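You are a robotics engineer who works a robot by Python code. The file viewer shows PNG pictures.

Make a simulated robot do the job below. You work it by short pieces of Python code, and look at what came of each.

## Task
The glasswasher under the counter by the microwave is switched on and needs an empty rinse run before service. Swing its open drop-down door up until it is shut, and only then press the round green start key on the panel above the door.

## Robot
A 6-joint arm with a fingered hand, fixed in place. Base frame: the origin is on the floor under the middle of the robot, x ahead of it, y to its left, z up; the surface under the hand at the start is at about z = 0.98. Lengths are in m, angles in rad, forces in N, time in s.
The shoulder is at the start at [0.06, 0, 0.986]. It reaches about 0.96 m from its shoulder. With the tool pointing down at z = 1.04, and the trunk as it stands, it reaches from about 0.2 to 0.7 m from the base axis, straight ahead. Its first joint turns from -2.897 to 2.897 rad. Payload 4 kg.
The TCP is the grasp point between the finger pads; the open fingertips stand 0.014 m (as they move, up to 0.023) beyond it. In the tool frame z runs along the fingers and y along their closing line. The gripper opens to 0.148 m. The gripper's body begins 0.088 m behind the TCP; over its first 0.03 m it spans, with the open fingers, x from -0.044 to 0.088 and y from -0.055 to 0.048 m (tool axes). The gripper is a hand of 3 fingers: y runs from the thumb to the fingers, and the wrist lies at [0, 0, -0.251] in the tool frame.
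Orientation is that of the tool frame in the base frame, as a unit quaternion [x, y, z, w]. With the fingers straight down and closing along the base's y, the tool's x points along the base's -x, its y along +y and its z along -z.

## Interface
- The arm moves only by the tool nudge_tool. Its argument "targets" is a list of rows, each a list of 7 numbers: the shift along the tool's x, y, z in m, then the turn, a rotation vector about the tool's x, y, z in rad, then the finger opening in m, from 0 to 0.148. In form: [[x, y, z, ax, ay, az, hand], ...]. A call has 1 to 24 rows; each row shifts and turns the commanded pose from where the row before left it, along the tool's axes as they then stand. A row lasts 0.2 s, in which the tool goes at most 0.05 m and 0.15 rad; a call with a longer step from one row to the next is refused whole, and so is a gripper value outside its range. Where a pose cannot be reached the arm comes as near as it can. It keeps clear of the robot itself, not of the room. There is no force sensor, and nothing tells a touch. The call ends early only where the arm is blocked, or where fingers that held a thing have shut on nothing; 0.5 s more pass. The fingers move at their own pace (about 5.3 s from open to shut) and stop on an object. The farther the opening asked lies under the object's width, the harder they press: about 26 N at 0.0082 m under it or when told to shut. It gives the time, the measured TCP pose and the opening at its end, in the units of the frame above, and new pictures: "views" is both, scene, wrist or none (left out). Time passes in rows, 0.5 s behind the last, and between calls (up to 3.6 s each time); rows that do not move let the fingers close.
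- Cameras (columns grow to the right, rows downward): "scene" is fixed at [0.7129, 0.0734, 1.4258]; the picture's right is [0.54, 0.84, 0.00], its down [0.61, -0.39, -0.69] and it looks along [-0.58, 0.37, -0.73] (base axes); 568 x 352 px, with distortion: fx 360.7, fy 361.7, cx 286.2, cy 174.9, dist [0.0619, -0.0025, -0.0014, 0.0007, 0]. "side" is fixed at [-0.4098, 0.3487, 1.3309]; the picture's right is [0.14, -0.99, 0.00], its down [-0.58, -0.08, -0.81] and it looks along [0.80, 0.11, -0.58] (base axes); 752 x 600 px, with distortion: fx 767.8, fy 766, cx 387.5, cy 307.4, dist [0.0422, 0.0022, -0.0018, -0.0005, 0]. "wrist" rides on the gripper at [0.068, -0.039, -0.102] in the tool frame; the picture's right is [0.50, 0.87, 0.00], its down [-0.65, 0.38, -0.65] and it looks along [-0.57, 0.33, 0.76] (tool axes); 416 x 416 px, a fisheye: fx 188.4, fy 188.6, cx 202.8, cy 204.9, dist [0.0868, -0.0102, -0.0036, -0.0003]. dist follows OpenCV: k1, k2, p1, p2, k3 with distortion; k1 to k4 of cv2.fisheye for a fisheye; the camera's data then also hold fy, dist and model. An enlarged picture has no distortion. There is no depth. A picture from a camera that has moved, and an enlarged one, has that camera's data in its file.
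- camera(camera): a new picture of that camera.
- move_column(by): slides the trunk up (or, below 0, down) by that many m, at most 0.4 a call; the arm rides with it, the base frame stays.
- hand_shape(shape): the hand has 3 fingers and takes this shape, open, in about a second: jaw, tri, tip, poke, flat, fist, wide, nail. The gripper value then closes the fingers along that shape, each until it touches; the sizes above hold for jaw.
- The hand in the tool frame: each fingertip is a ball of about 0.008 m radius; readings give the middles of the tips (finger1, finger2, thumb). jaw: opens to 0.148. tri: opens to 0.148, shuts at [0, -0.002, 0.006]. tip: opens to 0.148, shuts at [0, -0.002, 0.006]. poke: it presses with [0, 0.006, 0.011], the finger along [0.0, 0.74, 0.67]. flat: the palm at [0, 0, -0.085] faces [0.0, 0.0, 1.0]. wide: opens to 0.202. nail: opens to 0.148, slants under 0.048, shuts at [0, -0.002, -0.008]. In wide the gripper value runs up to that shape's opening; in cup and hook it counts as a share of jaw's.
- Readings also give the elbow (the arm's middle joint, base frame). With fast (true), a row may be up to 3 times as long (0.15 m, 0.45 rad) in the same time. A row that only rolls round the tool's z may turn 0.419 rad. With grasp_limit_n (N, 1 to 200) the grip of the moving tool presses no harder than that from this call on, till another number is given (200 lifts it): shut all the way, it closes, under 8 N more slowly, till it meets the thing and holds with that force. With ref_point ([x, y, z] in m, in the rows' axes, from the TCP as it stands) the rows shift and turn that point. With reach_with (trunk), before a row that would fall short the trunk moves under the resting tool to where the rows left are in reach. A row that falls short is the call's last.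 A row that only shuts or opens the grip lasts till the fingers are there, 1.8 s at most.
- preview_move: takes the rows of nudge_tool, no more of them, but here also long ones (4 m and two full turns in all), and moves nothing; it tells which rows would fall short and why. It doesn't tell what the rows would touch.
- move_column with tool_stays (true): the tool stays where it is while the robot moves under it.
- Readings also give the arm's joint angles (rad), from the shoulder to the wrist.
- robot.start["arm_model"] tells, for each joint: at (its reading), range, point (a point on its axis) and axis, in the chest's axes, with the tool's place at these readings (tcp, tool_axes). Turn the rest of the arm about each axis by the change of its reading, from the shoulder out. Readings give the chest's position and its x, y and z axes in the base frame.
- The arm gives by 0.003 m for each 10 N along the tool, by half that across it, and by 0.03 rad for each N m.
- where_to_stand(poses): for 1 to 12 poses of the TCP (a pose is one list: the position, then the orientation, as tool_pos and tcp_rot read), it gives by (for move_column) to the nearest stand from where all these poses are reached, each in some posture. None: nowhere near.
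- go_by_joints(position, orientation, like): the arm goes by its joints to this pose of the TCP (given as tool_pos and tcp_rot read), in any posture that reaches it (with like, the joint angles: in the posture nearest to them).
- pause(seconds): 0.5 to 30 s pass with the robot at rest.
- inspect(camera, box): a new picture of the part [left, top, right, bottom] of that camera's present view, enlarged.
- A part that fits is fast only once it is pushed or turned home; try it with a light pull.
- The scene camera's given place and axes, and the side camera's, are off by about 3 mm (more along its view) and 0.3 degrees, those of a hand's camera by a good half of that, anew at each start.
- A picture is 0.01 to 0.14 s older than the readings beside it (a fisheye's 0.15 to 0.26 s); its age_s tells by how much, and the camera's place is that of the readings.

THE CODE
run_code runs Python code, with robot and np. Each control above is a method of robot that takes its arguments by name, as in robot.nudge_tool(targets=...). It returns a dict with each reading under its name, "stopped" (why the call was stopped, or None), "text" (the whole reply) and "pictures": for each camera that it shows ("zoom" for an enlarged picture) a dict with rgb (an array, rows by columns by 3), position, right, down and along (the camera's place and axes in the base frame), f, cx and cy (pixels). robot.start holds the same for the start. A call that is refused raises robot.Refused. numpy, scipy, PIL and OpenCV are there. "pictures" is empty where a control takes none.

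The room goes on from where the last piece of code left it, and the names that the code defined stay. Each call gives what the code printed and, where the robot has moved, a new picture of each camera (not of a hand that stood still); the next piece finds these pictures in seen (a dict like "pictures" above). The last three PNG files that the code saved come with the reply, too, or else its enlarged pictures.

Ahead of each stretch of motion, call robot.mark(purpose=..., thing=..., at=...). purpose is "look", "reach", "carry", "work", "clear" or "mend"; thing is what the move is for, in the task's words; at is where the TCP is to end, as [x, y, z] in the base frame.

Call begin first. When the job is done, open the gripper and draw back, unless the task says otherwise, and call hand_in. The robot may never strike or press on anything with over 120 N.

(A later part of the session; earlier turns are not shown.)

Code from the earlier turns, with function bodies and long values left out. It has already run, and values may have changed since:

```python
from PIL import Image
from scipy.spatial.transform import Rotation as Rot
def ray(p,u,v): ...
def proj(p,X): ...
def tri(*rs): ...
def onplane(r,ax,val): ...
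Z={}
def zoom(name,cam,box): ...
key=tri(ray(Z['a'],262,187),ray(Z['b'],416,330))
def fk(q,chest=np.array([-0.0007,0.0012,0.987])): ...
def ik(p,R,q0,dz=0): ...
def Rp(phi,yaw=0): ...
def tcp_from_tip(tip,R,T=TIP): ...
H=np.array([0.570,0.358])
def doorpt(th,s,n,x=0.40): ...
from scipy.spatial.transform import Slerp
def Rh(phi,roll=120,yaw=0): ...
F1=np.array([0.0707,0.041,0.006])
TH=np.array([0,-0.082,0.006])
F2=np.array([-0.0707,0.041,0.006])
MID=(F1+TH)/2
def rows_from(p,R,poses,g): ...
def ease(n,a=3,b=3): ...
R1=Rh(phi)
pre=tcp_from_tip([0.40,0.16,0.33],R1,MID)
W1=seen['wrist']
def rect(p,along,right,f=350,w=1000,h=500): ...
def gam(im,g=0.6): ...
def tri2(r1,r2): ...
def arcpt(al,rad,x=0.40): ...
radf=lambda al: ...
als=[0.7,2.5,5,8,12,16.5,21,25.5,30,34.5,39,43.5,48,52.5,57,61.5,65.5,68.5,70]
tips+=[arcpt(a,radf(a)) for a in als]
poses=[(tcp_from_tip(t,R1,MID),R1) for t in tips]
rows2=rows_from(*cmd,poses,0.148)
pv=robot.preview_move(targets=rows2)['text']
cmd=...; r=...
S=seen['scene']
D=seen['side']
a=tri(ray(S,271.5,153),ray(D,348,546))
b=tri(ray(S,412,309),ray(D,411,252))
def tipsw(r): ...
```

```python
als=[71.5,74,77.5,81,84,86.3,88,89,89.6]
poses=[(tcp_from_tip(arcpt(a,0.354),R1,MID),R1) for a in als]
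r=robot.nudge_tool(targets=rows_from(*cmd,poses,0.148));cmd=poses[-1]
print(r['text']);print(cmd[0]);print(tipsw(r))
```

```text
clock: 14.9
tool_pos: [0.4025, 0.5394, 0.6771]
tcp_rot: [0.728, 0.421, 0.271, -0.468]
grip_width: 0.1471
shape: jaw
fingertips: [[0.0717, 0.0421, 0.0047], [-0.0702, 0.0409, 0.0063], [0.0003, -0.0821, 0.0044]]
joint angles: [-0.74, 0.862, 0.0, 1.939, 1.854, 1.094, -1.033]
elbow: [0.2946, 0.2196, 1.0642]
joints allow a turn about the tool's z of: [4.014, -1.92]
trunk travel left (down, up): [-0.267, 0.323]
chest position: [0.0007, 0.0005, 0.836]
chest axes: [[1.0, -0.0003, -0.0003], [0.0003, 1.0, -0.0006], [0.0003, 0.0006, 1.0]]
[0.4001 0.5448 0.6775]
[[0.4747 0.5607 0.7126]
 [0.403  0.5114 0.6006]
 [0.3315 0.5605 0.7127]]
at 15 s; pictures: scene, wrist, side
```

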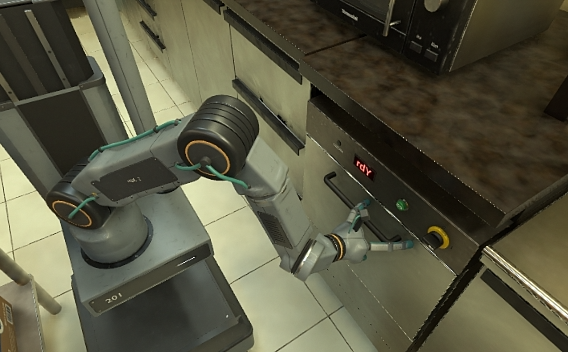

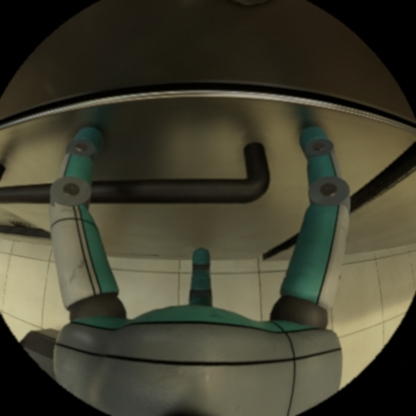

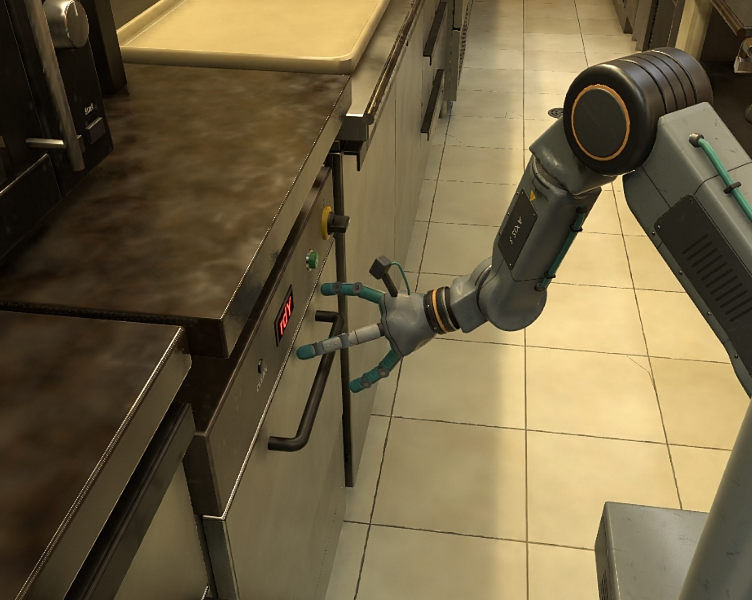

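```python
zoom('u1','side',[190,490,250,545]);Image.fromarray(gam(Z['u1']['rgb'])).save('u1.png')
zoom('u2','scene',[430,250,490,295]);Image.fromarray(gam(Z['u2']['rgb'])).save('u2.png')
zoom('u3','side',[270,240,370,370])
print(proj(Z['u3'],tipsw(r)),proj(Z['u3'],key[0]))
```

```text
u1 {'position': array([-0.4098,  0.3487,  1.3309]), 'right': array([ 0.1388, -0.9903,  0.    ]), 'down': array([-0.5783, -0.0811, -0.8118]), 'along': array([ 0.8039,  0.1127, -0.584 ]), 'f': 8384.6, 'cx': 2196.2, 'cy': -1991.9, 'age_s': 0.119, 'rgb': (599, 752, 3)}
u2 {'position': array([0.7129, 0.0734, 1.4258]), 'right': array([0.5367, 0.8438, 0.    ]), 'down': array([ 0.6135, -0.3902, -0.6865]), 'along': array([-0.5793,  0.3685, -0.7271]), 'f': 2839.9, 'cx': -1058.5, 'cy': -578.8, 'age_s': 0.077, 'rgb': (351, 568, 3)}
u3 {'position': array([-0.4098,  0.3487,  1.3309]), 'right': array([ 0.1388, -0.9903,  0.    ]), 'down': array([-0.5783, -0.0811, -0.8118]), 'along': array([ 0.8039,  0.1127, -0.584 ]), 'f': 3532.0, 'cx': 686.1, 'cy': 310.3, 'age_s': 0.119, 'rgb': (599, 752, 3)}
[[405.1229 223.9066]
 [530.6541 662.9952]
 [301.2083 511.8478]] [[365.9459  99.3292]]
at 15 s; pictures: u1.png, u2.png, u3.png
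```

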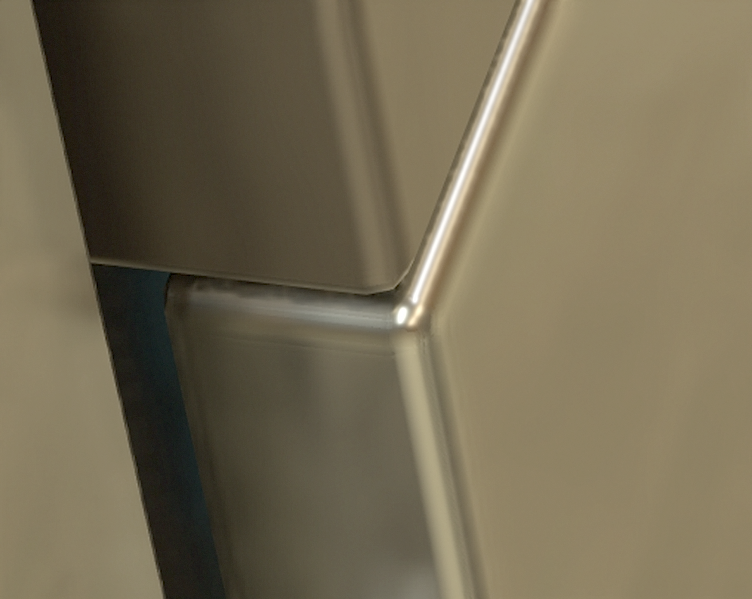

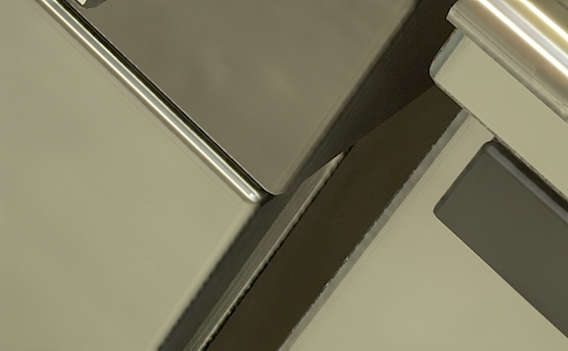

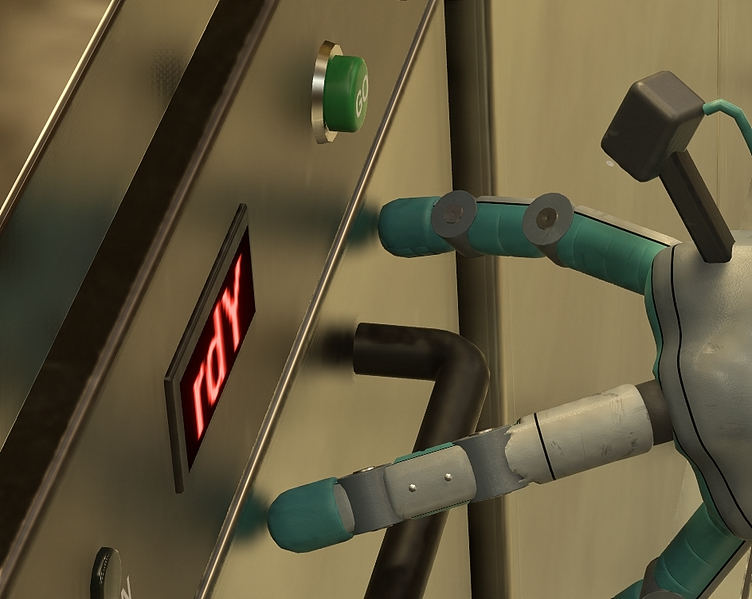

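```python
zoom('u4','scene',[345,190,435,255]);Image.fromarray(gam(Z['u4']['rgb'])).resize((1136,702),Image.LANCZOS).save('u4.png')
print(2*proj(Z['u4'],tipsw(r)),2*proj(Z['u4'],key[0]))
zoom('u5','wrist',[200,0,290,60]);Image.fromarray(gam(Z['u5']['rgb'])).save('u5.png')
print(proj(Z['u5'],key[0]))
```

```text
u4 {'position': array([0.7129, 0.0734, 1.4258]), 'right': array([0.5367, 0.8438, 0.    ]), 'down': array([ 0.6135, -0.3902, -0.6865]), 'along': array([-0.5793,  0.3685, -0.7271]), 'f': 1961.3, 'cx': -275.4, 'cy': -81.8, 'age_s': 0.077, 'rgb': (351, 568, 3)}
[[778.7142 555.7568]
 [296.5267 692.8932]
 [329.9365 115.7539]] [[677.8049 171.2735]]
u5 {'position': array([0.3998, 0.4794, 0.7881]), 'right': array([1.    , 0.0028, 0.0014]), 'down': array([ 0.0031, -0.9083, -0.4182]), 'along': array([ 0.0001,  0.4182, -0.9083]), 'f': 482.1, 'cx': 31.3, 'cy': 852.7, 'age_s': 0.198, 'rgb': (416, 416, 3)}
[[ 405.6078 -302.3556]]
at 15 s; pictures: u4.png, u5.png
```

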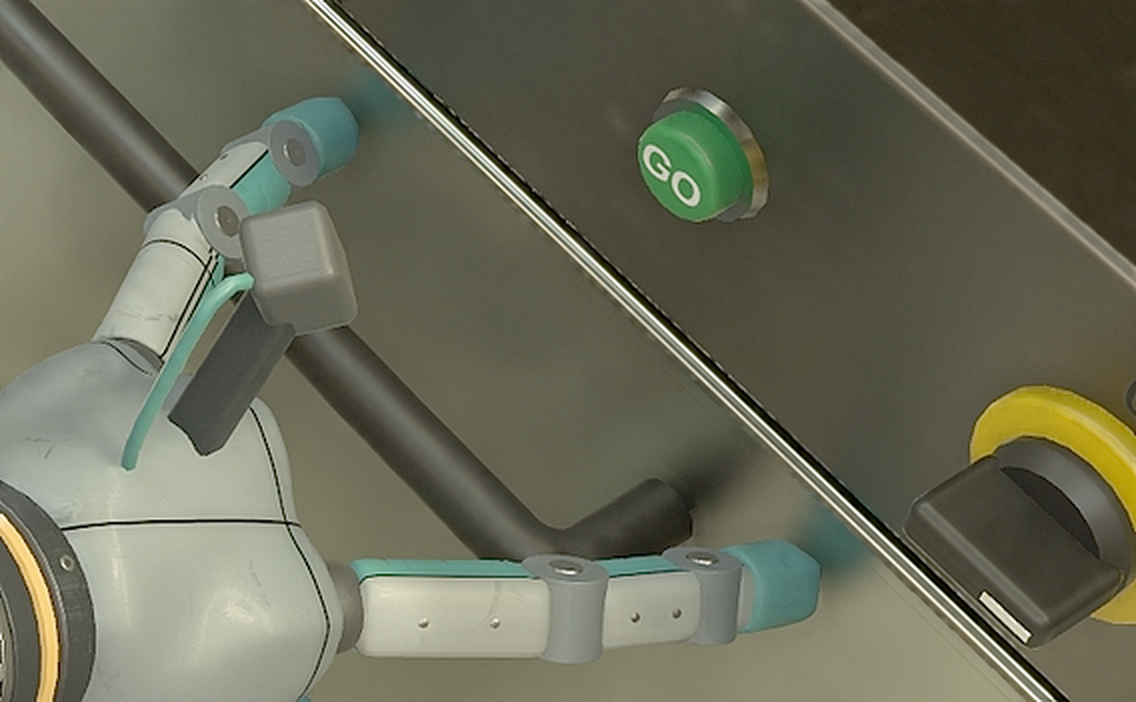

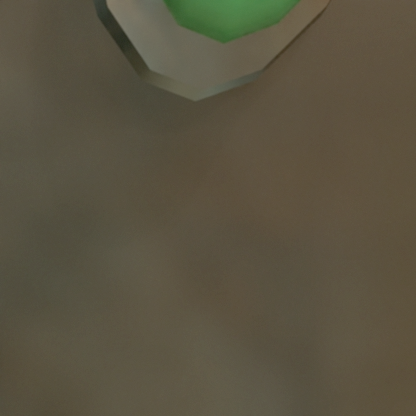

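```python
print('bezel bottom by wrist',onplane(ray(Z['u5'],196,101),1,0.571),'key base bottom',onplane(ray(Z['u5'],224,43),1,0.568))
print('bezel top/bot by side',onplane(ray(Z['b'],343,219),0,0.423),onplane(ray(Z['b'],328,426),0,0.423))
print('key again',tri(ray(Z['u4'],671/2,176/2),ray(Z['u3'],362,99)))
KEY=np.array([0.4235,0.557,0.790])
R2=Rh(8);PK=np.array([0,0,0.006])
pk=tcp_from_tip(KEY-[0,0.062,0],R2,PK)
pa=cmd[0];c1=pa+np.array([0,-0.04,0.012]);c2=pk+np.array([-0.005,-0.005,-0.06])
bez=lambda t:(1-t)**3*pa+3*t*(1-t)**2*c1+3*t*t*(1-t)*c2+t**3*pk
sl=Slerp([0,1],Rot.from_matrix([R1,R2]))
poses=[(bez(t),sl(t*t*(3-2*t)).as_matrix()) for t in ease(8,2,2)]
for p,R in poses: print(p,[(p+R@T).round(3).tolist() for T in (F1,F2,TH)])
rows3=rows_from(*cmd,poses,0.148)
pv=robot.preview_move(targets=rows3)['text'];print(pv)
if pv.startswith('every row'):
    robot.mark(purpose="reach",thing="the round green start key",at=[float(v) for v in pk])
    r=robot.nudge_tool(targets=rows3);cmd=poses[-1]
    print(r['text']);print(cmd[0])
    if r['stopped'] is None:
        r=robot.hand_shape(shape='poke');print(r['text']);print(tipsw(r))
```

```text
bezel bottom by wrist [0.4166 0.571  0.7753] key base bottom [0.4178 0.568  0.7787]
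bezel top/bot by side [0.423  0.5685 0.8097] [0.423  0.5729 0.7744]
key again (array([0.4227, 0.5578, 0.7903]), [0.0012853438189750612, 0.0012853438189752615])
[0.4002 0.5383 0.6798] [[0.471, 0.561, 0.714], [0.4, 0.509, 0.603], [0.329, 0.561, 0.714]]
[0.4015 0.5265 0.6859] [[0.472, 0.548, 0.721], [0.402, 0.499, 0.609], [0.33, 0.548, 0.721]]
[0.405  0.5115 0.6989] [[0.476, 0.531, 0.735], [0.405, 0.488, 0.62], [0.334, 0.532, 0.735]]
[0.4099 0.5001 0.7162] [[0.481, 0.517, 0.754], [0.41, 0.483, 0.636], [0.339, 0.517, 0.754]]
[0.4152 0.4924 0.7374] [[0.486, 0.507, 0.776], [0.415, 0.481, 0.656], [0.344, 0.507, 0.776]]
[0.42   0.4887 0.7624] [[0.491, 0.501, 0.802], [0.42, 0.481, 0.681], [0.349, 0.501, 0.802]]
[0.4225 0.4885 0.781 ] [[0.493, 0.5, 0.82], [0.423, 0.483, 0.699], [0.352, 0.5, 0.821]]
[0.4235 0.4891 0.7908] [[0.494, 0.501, 0.83], [0.424, 0.484, 0.709], [0.352, 0.501, 0.831]]
every row is in reach
fingertips at the last pose, as now bent (base frame): [[0.496, 0.497, 0.83], [0.424, 0.481, 0.709], [0.354, 0.497, 0.831]]
clock: 17.6
tool_pos: [0.4249, 0.4883, 0.7897]
tcp_rot: [0.655, 0.377, 0.327, -0.568]
grip_width: 0.1479
shape: jaw
fingertips: [[0.0721, 0.041, 0.0064], [-0.0702, 0.0409, 0.0063], [0.0002, -0.0821, 0.0066]]
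joint angles: [-0.579, 0.728, 0.0, 2.049, 1.651, 1.47, -1.15]
elbow: [0.3012, 0.1576, 1.1024]
joints allow a turn about the tool's z of: [4.014, -1.745]
trunk travel left (down, up): [-0.267, 0.323]
chest position: [0.0007, 0.001, 0.8361]
chest axes: [[1.0, 0.0, -0.0004], [0.0, 1.0, -0.0011], [0.0004, 0.0011, 1.0]]
[0.4235 0.4891 0.7908]
clock: 19.2
tool_pos: [0.4248, 0.4883, 0.7898]
tcp_rot: [0.655, 0.377, 0.327, -0.568]
grip_width: 0.0
shape: poke
fingertips: [[0.016, 0.0085, -0.0311], [-0.0152, 0.0084, -0.0307], [0.0001, 0.0046, 0.0058]]
joint angles: [-0.579, 0.728, 0.0, 2.049, 1.651, 1.47, -1.15]
elbow: [0.3012, 0.1576, 1.1024]
trunk travel left (down, up): [-0.267, 0.323]
chest position: [0.0007, 0.001, 0.836]
chest axes: [[1.0, 0.0, -0.0004], [0.0, 1.0, -0.0011], [0.0004, 0.0011, 1.0]]
[[0.4402 0.4589 0.8037]
 [0.4244 0.4555 0.777 ]
 [0.4288 0.4937 0.7868]]
at 19 s; pictures: scene, wrist, side
```

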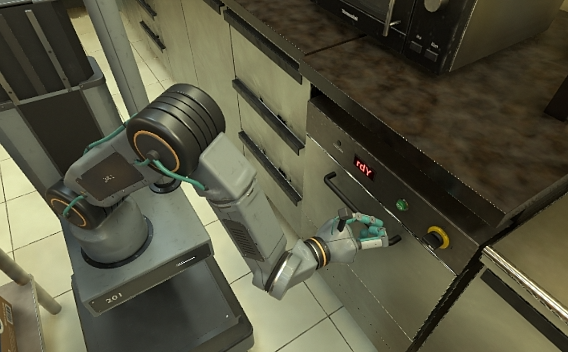

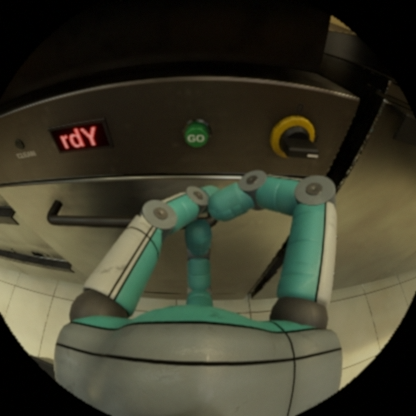

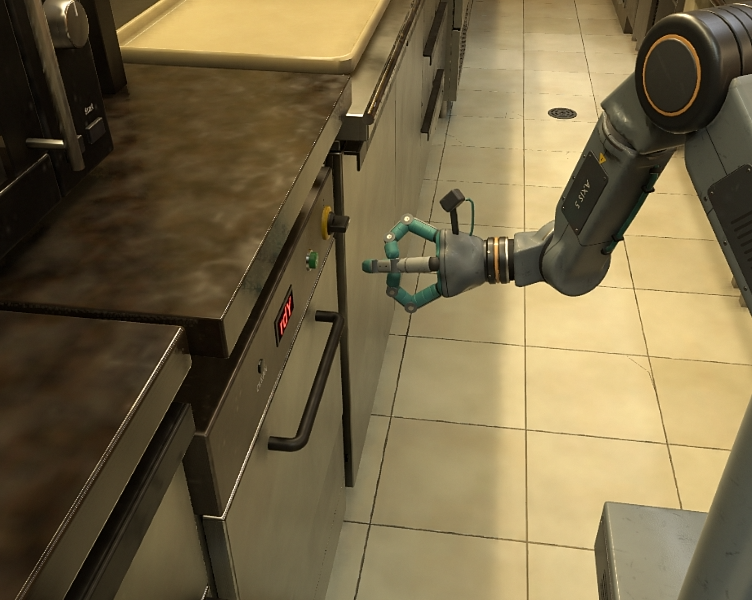

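```python
zoom('v1','side',[190,490,250,545]);Image.fromarray(gam(Z['v1']['rgb'])).save('v1.png')
zoom('v2','wrist',[150,105,250,205]);Image.fromarray(gam(Z['v2']['rgb'])).resize((832,832),Image.LANCZOS).save('v2.png')
zoom('v3','side',[295,205,425,315])
print(2*proj(Z['v2'],[KEY,tipsw(r)[2]]),proj(Z['v3'],[KEY,tipsw(r)[2]]))
```

```text
v1 {'position': array([-0.4098,  0.3487,  1.3309]), 'right': array([ 0.1388, -0.9903,  0.    ]), 'down': array([-0.5783, -0.0811, -0.8118]), 'along': array([ 0.8039,  0.1127, -0.584 ]), 'f': 8384.6, 'cx': 2196.2, 'cy': -1991.9, 'age_s': 0.115, 'rgb': (599, 752, 3)}
v2 {'position': array([0.4232, 0.3982, 0.8814]), 'right': array([ 1.    , -0.0013, -0.0013]), 'down': array([-0.0019, -0.7538, -0.6571]), 'along': array([-0.    ,  0.6571, -0.7538]), 'f': 713.1, 'cx': 219.9, 'cy': 415.4, 'age_s': 0.194, 'rgb': (416, 416, 3)}
v3 {'position': array([-0.4098,  0.3487,  1.3309]), 'right': array([ 0.1388, -0.9903,  0.    ]), 'down': array([-0.5783, -0.0811, -0.8118]), 'along': array([ 0.8039,  0.1127, -0.584 ]), 'f': 4176.9, 'cx': 525.3, 'cy': 557.4, 'age_s': 0.115, 'rgb': (599, 752, 3)}
[[441.5484 339.785 ]
 [499.6506 726.1194]] [[150.2693 310.3748]
 [412.5466 329.4661]]
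at 19 s; pictures: v1.png, v2.png, v3.png
```

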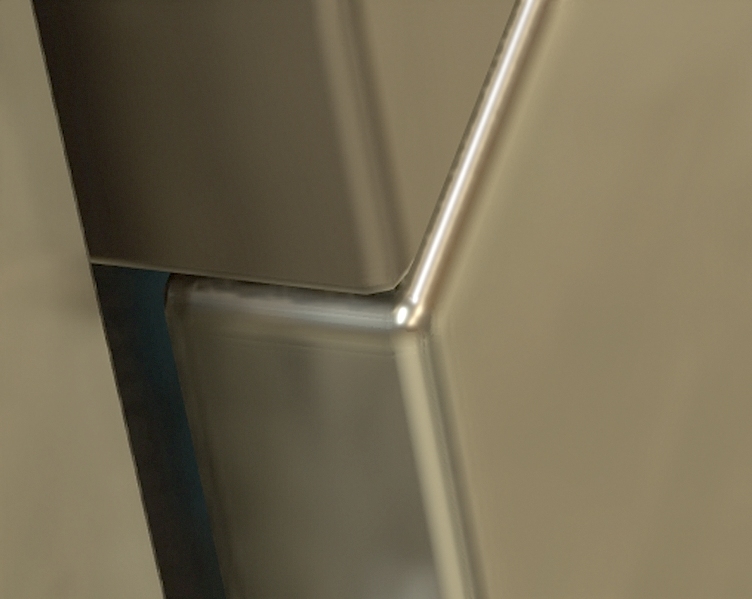

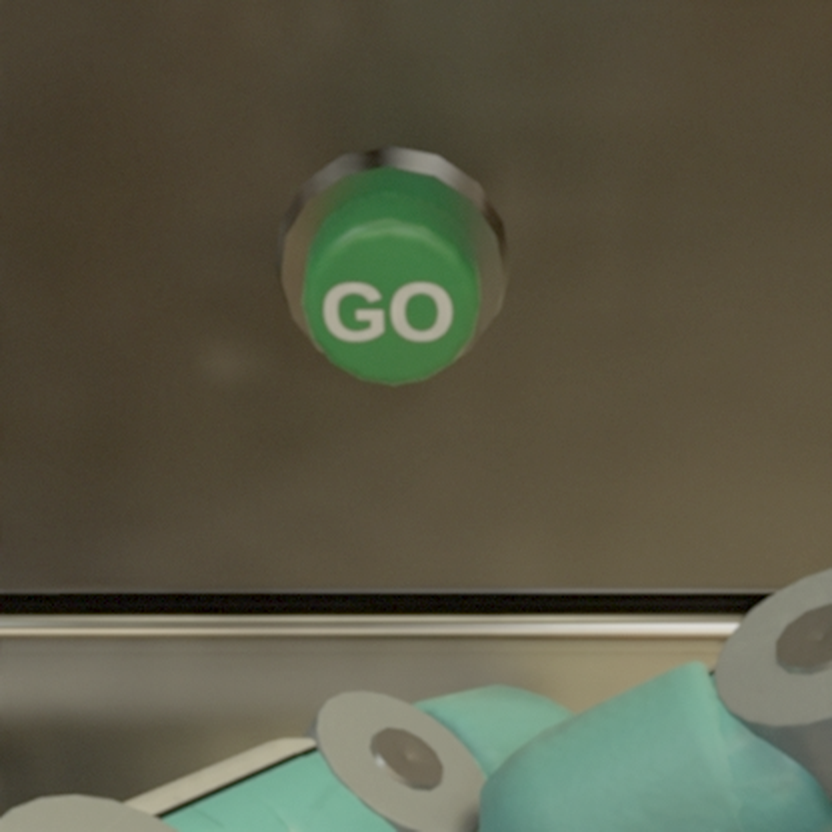

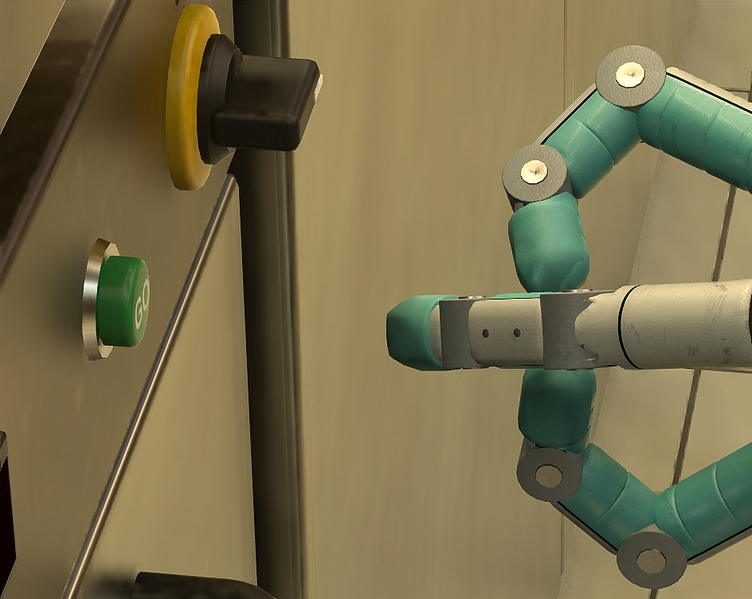

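```python
rw=ray(Z['v2'],390/2,308/2)
print(onplane(rw,1,0.557),tri(rw,ray(Z['v3'],142,305)),tri(rw,ray(Z['u4'],671/2,176/2)),tri(rw,ray(Z['v3'],142,305),ray(Z['u4'],671/2,176/2)))
print('fingertips by fixed cams',tri(ray(Z['u4'],785/2,578/2),ray(Z['u3'],403,227)),tri(ray(Z['u4'],328/2,128/2),ray(Z['u3'],298,518)))
```

```text
[0.4174 0.557  0.7941] (array([0.4176, 0.5573, 0.7945]), [0.000544359534205798, 0.0005443595342059213]) (array([0.4199, 0.5578, 0.7913]), [0.0033100060860627345, 0.0033100060860628963]) (array([0.4202, 0.5576, 0.7923]), [0.0032131209392601734, 0.0011839505106926514, 0.0035244178614795402])
fingertips by fixed cams (array([0.478 , 0.5616, 0.7085]), [0.000811568170721973, 0.0008115681707220956]) (array([0.3321, 0.5611, 0.7093]), [0.0008552987357685795, 0.0008552987357684081])
at 19 s; pictures: none, as the robot has not moved
```

```python
tip0=tipsw(r)[2]
goal=np.array([0.418,0.5545,0.7945]);dl=goal-tip0
fy=[0.08,0.25,0.47,0.67,0.81,0.90,0.96,1.0];fx=[0.12,0.38,0.70,0.92,1,1,1,1]
poses=[(cmd[0]+dl*np.array([a,b,a]),R2) for a,b in zip(fx,fy)]
robot.mark(purpose="work",thing="the round green start key",at=[float(v) for v in poses[-1][0]])
r=robot.nudge_tool(targets=rows_from(*cmd,poses,0.0));cmd=poses[-1]
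print(r['text']);print(cmd[0]);print(tipsw(r))
zoom('x1','side',[265,225,365,355])
```

```text
clock: 21.2
tool_pos: [0.4137, 0.5463, 0.7989]
tcp_rot: [0.655, 0.377, 0.327, -0.568]
grip_width: 0.0
shape: poke
fingertips: [[0.0158, 0.0094, -0.032], [-0.0166, 0.0091, -0.0317], [0.001, 0.0001, 0.0067]]
joint angles: [-0.702, 0.742, 0.0, 1.953, 1.784, 1.365, -1.063]
elbow: [0.2836, 0.1892, 1.0997]
joints allow a turn about the tool's z of: [4.014, -1.92]
trunk travel left (down, up): [-0.267, 0.323]
chest position: [0.0007, 0.001, 0.8361]
chest axes: [[1.0, 0.0, -0.0003], [0.0, 1.0, -0.0011], [0.0003, 0.0011, 1.0]]
[0.4127 0.5498 0.7986]
[[0.4298 0.5159 0.8123]
 [0.4132 0.5122 0.7847]
 [0.4143 0.553  0.7988]]
x1 {'position': array([-0.4098,  0.3487,  1.3309]), 'right': array([ 0.1388, -0.9903,  0.    ]), 'down': array([-0.5783, -0.0811, -0.8118]), 'along': array([ 0.8039,  0.1127, -0.584 ]), 'f': 3532.0, 'cx': 709.0, 'cy': 379.6, 'age_s': 0.092, 'rgb': (599, 752, 3)}
at 22 s; pictures: scene, wrist, side, x1.png
```

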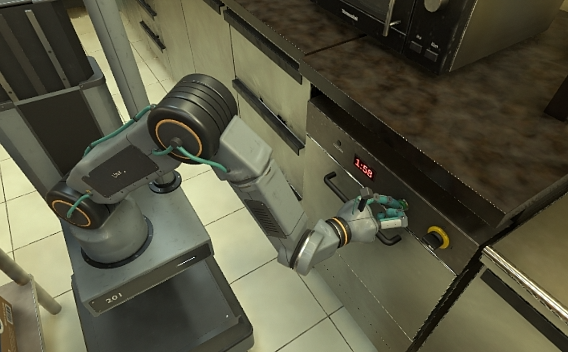

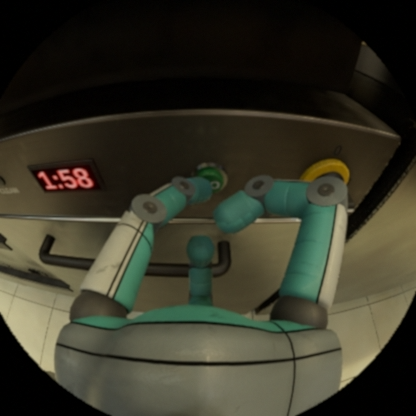

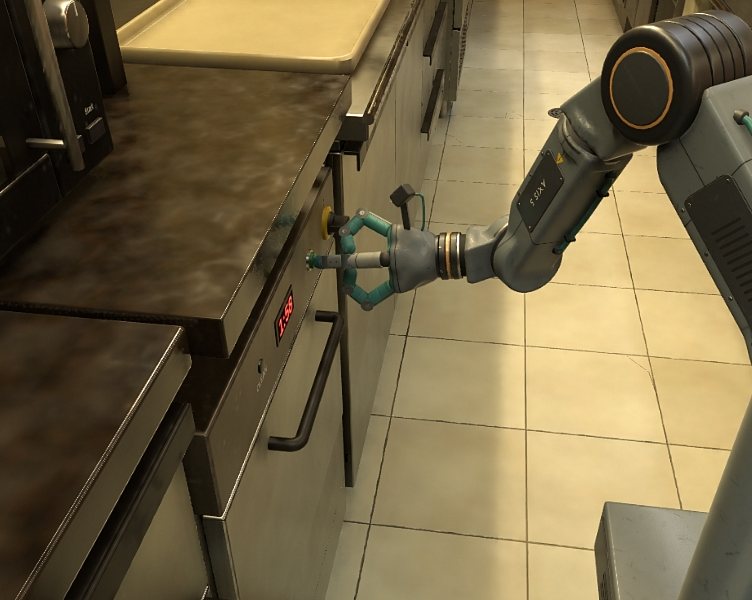

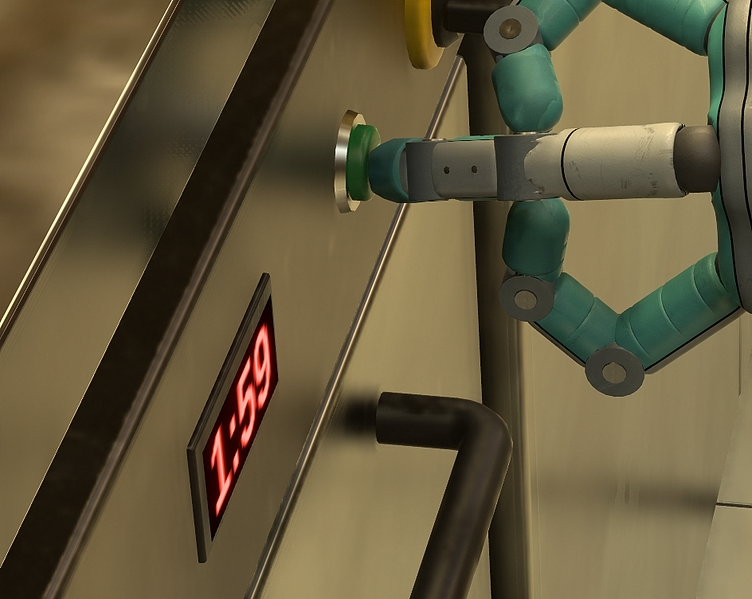

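```python
poses=[(cmd[0]+np.array([0,-0.16,0])*t,R2) for t in ease(7,2,2)]
robot.mark(purpose="clear",thing="the round green start key",at=[float(v) for v in poses[-1][0]])
r=robot.nudge_tool(targets=rows_from(*cmd,poses,0.0));cmd=poses[-1]
print(r['text'])
if r['stopped'] is None:
    r=robot.hand_shape(shape='jaw');print(r['text'])
zoom('y1','side',[190,490,250,545]);Image.fromarray(gam(Z['y1']['rgb'])).save('y1.png')
zoom('y2','scene',[290,100,480,290])
```

```text
clock: 23.9
tool_pos: [0.4129, 0.3875, 0.799]
tcp_rot: [0.655, 0.376, 0.329, -0.567]
grip_width: 0.0
shape: poke
fingertips: [[0.0158, 0.0094, -0.032], [-0.0166, 0.0091, -0.0317], [0.001, 0.0001, 0.0067]]
joint angles: [-0.375, 0.642, 0.0, 2.251, 1.429, 1.602, -1.286]
elbow: [0.3039, 0.0962, 1.1264]
joints allow a turn about the tool's z of: [4.189, -1.571]
trunk travel left (down, up): [-0.267, 0.323]
chest position: [0.0007, 0.0008, 0.836]
chest axes: [[1.0, 0.0, -0.0004], [0.0, 1.0, -0.0008], [0.0004, 0.0008, 1.0]]
clock: 25.1
tool_pos: [0.4129, 0.3878, 0.799]
tcp_rot: [0.655, 0.376, 0.328, -0.567]
grip_width: 0.1466
shape: jaw
fingertips: [[0.0699, 0.0398, 0.0065], [-0.0698, 0.0404, 0.0064], [0.0003, -0.0773, 0.0086]]
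joint angles: [-0.375, 0.642, 0.0, 2.25, 1.428, 1.602, -1.285]
elbow: [0.3078, 0.0967, 1.1289]
trunk travel left (down, up): [-0.267, 0.323]
chest position: [0.0007, 0.0008, 0.836]
chest axes: [[1.0, 0.0, -0.0004], [0.0, 1.0, -0.0008], [0.0004, 0.0008, 1.0]]
y1 {'position': array([-0.4098,  0.3487,  1.3309]), 'right': array([ 0.1388, -0.9903,  0.    ]), 'down': array([-0.5783, -0.0811, -0.8118]), 'along': array([ 0.8039,  0.1127, -0.584 ]), 'f': 8384.6, 'cx': 2196.2, 'cy': -1991.9, 'age_s': 0.07, 'rgb': (599, 752, 3)}
y2 {'position': array([0.7129, 0.0734, 1.4258]), 'right': array([0.5367, 0.8438, 0.    ]), 'down': array([ 0.6135, -0.3902, -0.6865]), 'along': array([-0.5793,  0.3685, -0.7271]), 'f': 670.9, 'cx': 103.4, 'cy': 138.4, 'age_s': 0.1, 'rgb': (351, 568, 3)}
at 26 s; pictures: scene, wrist, side, y1.png, y2.png
```

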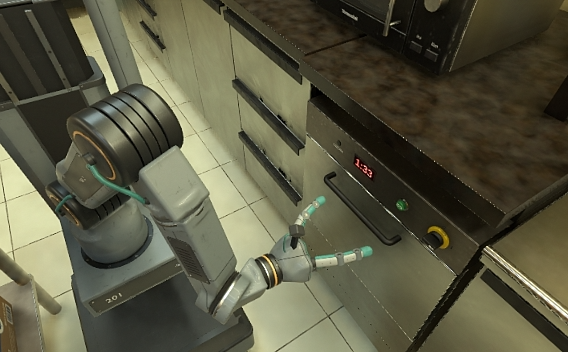

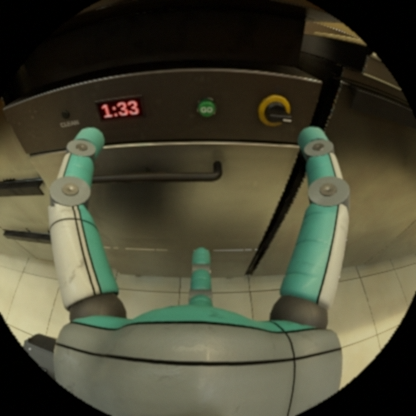

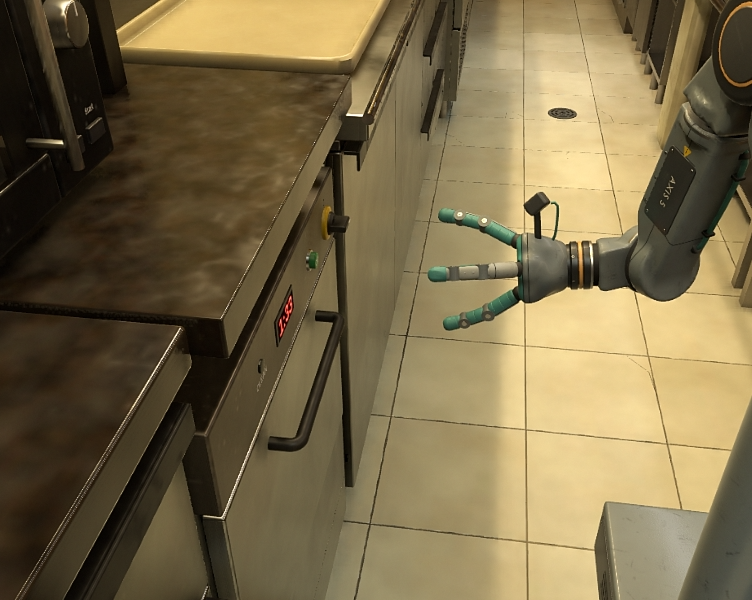

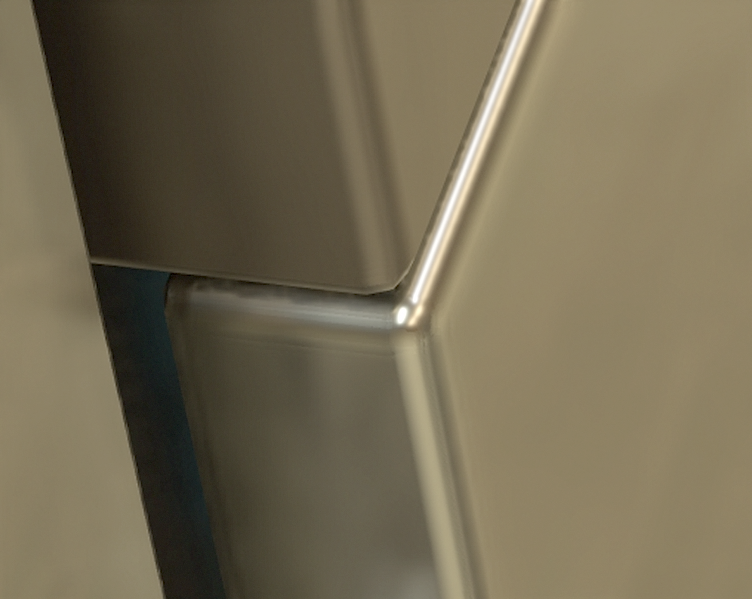

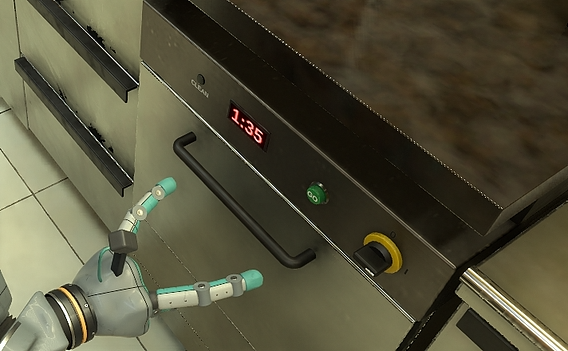

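Request:
hand_in()

```text
Handed in.
```

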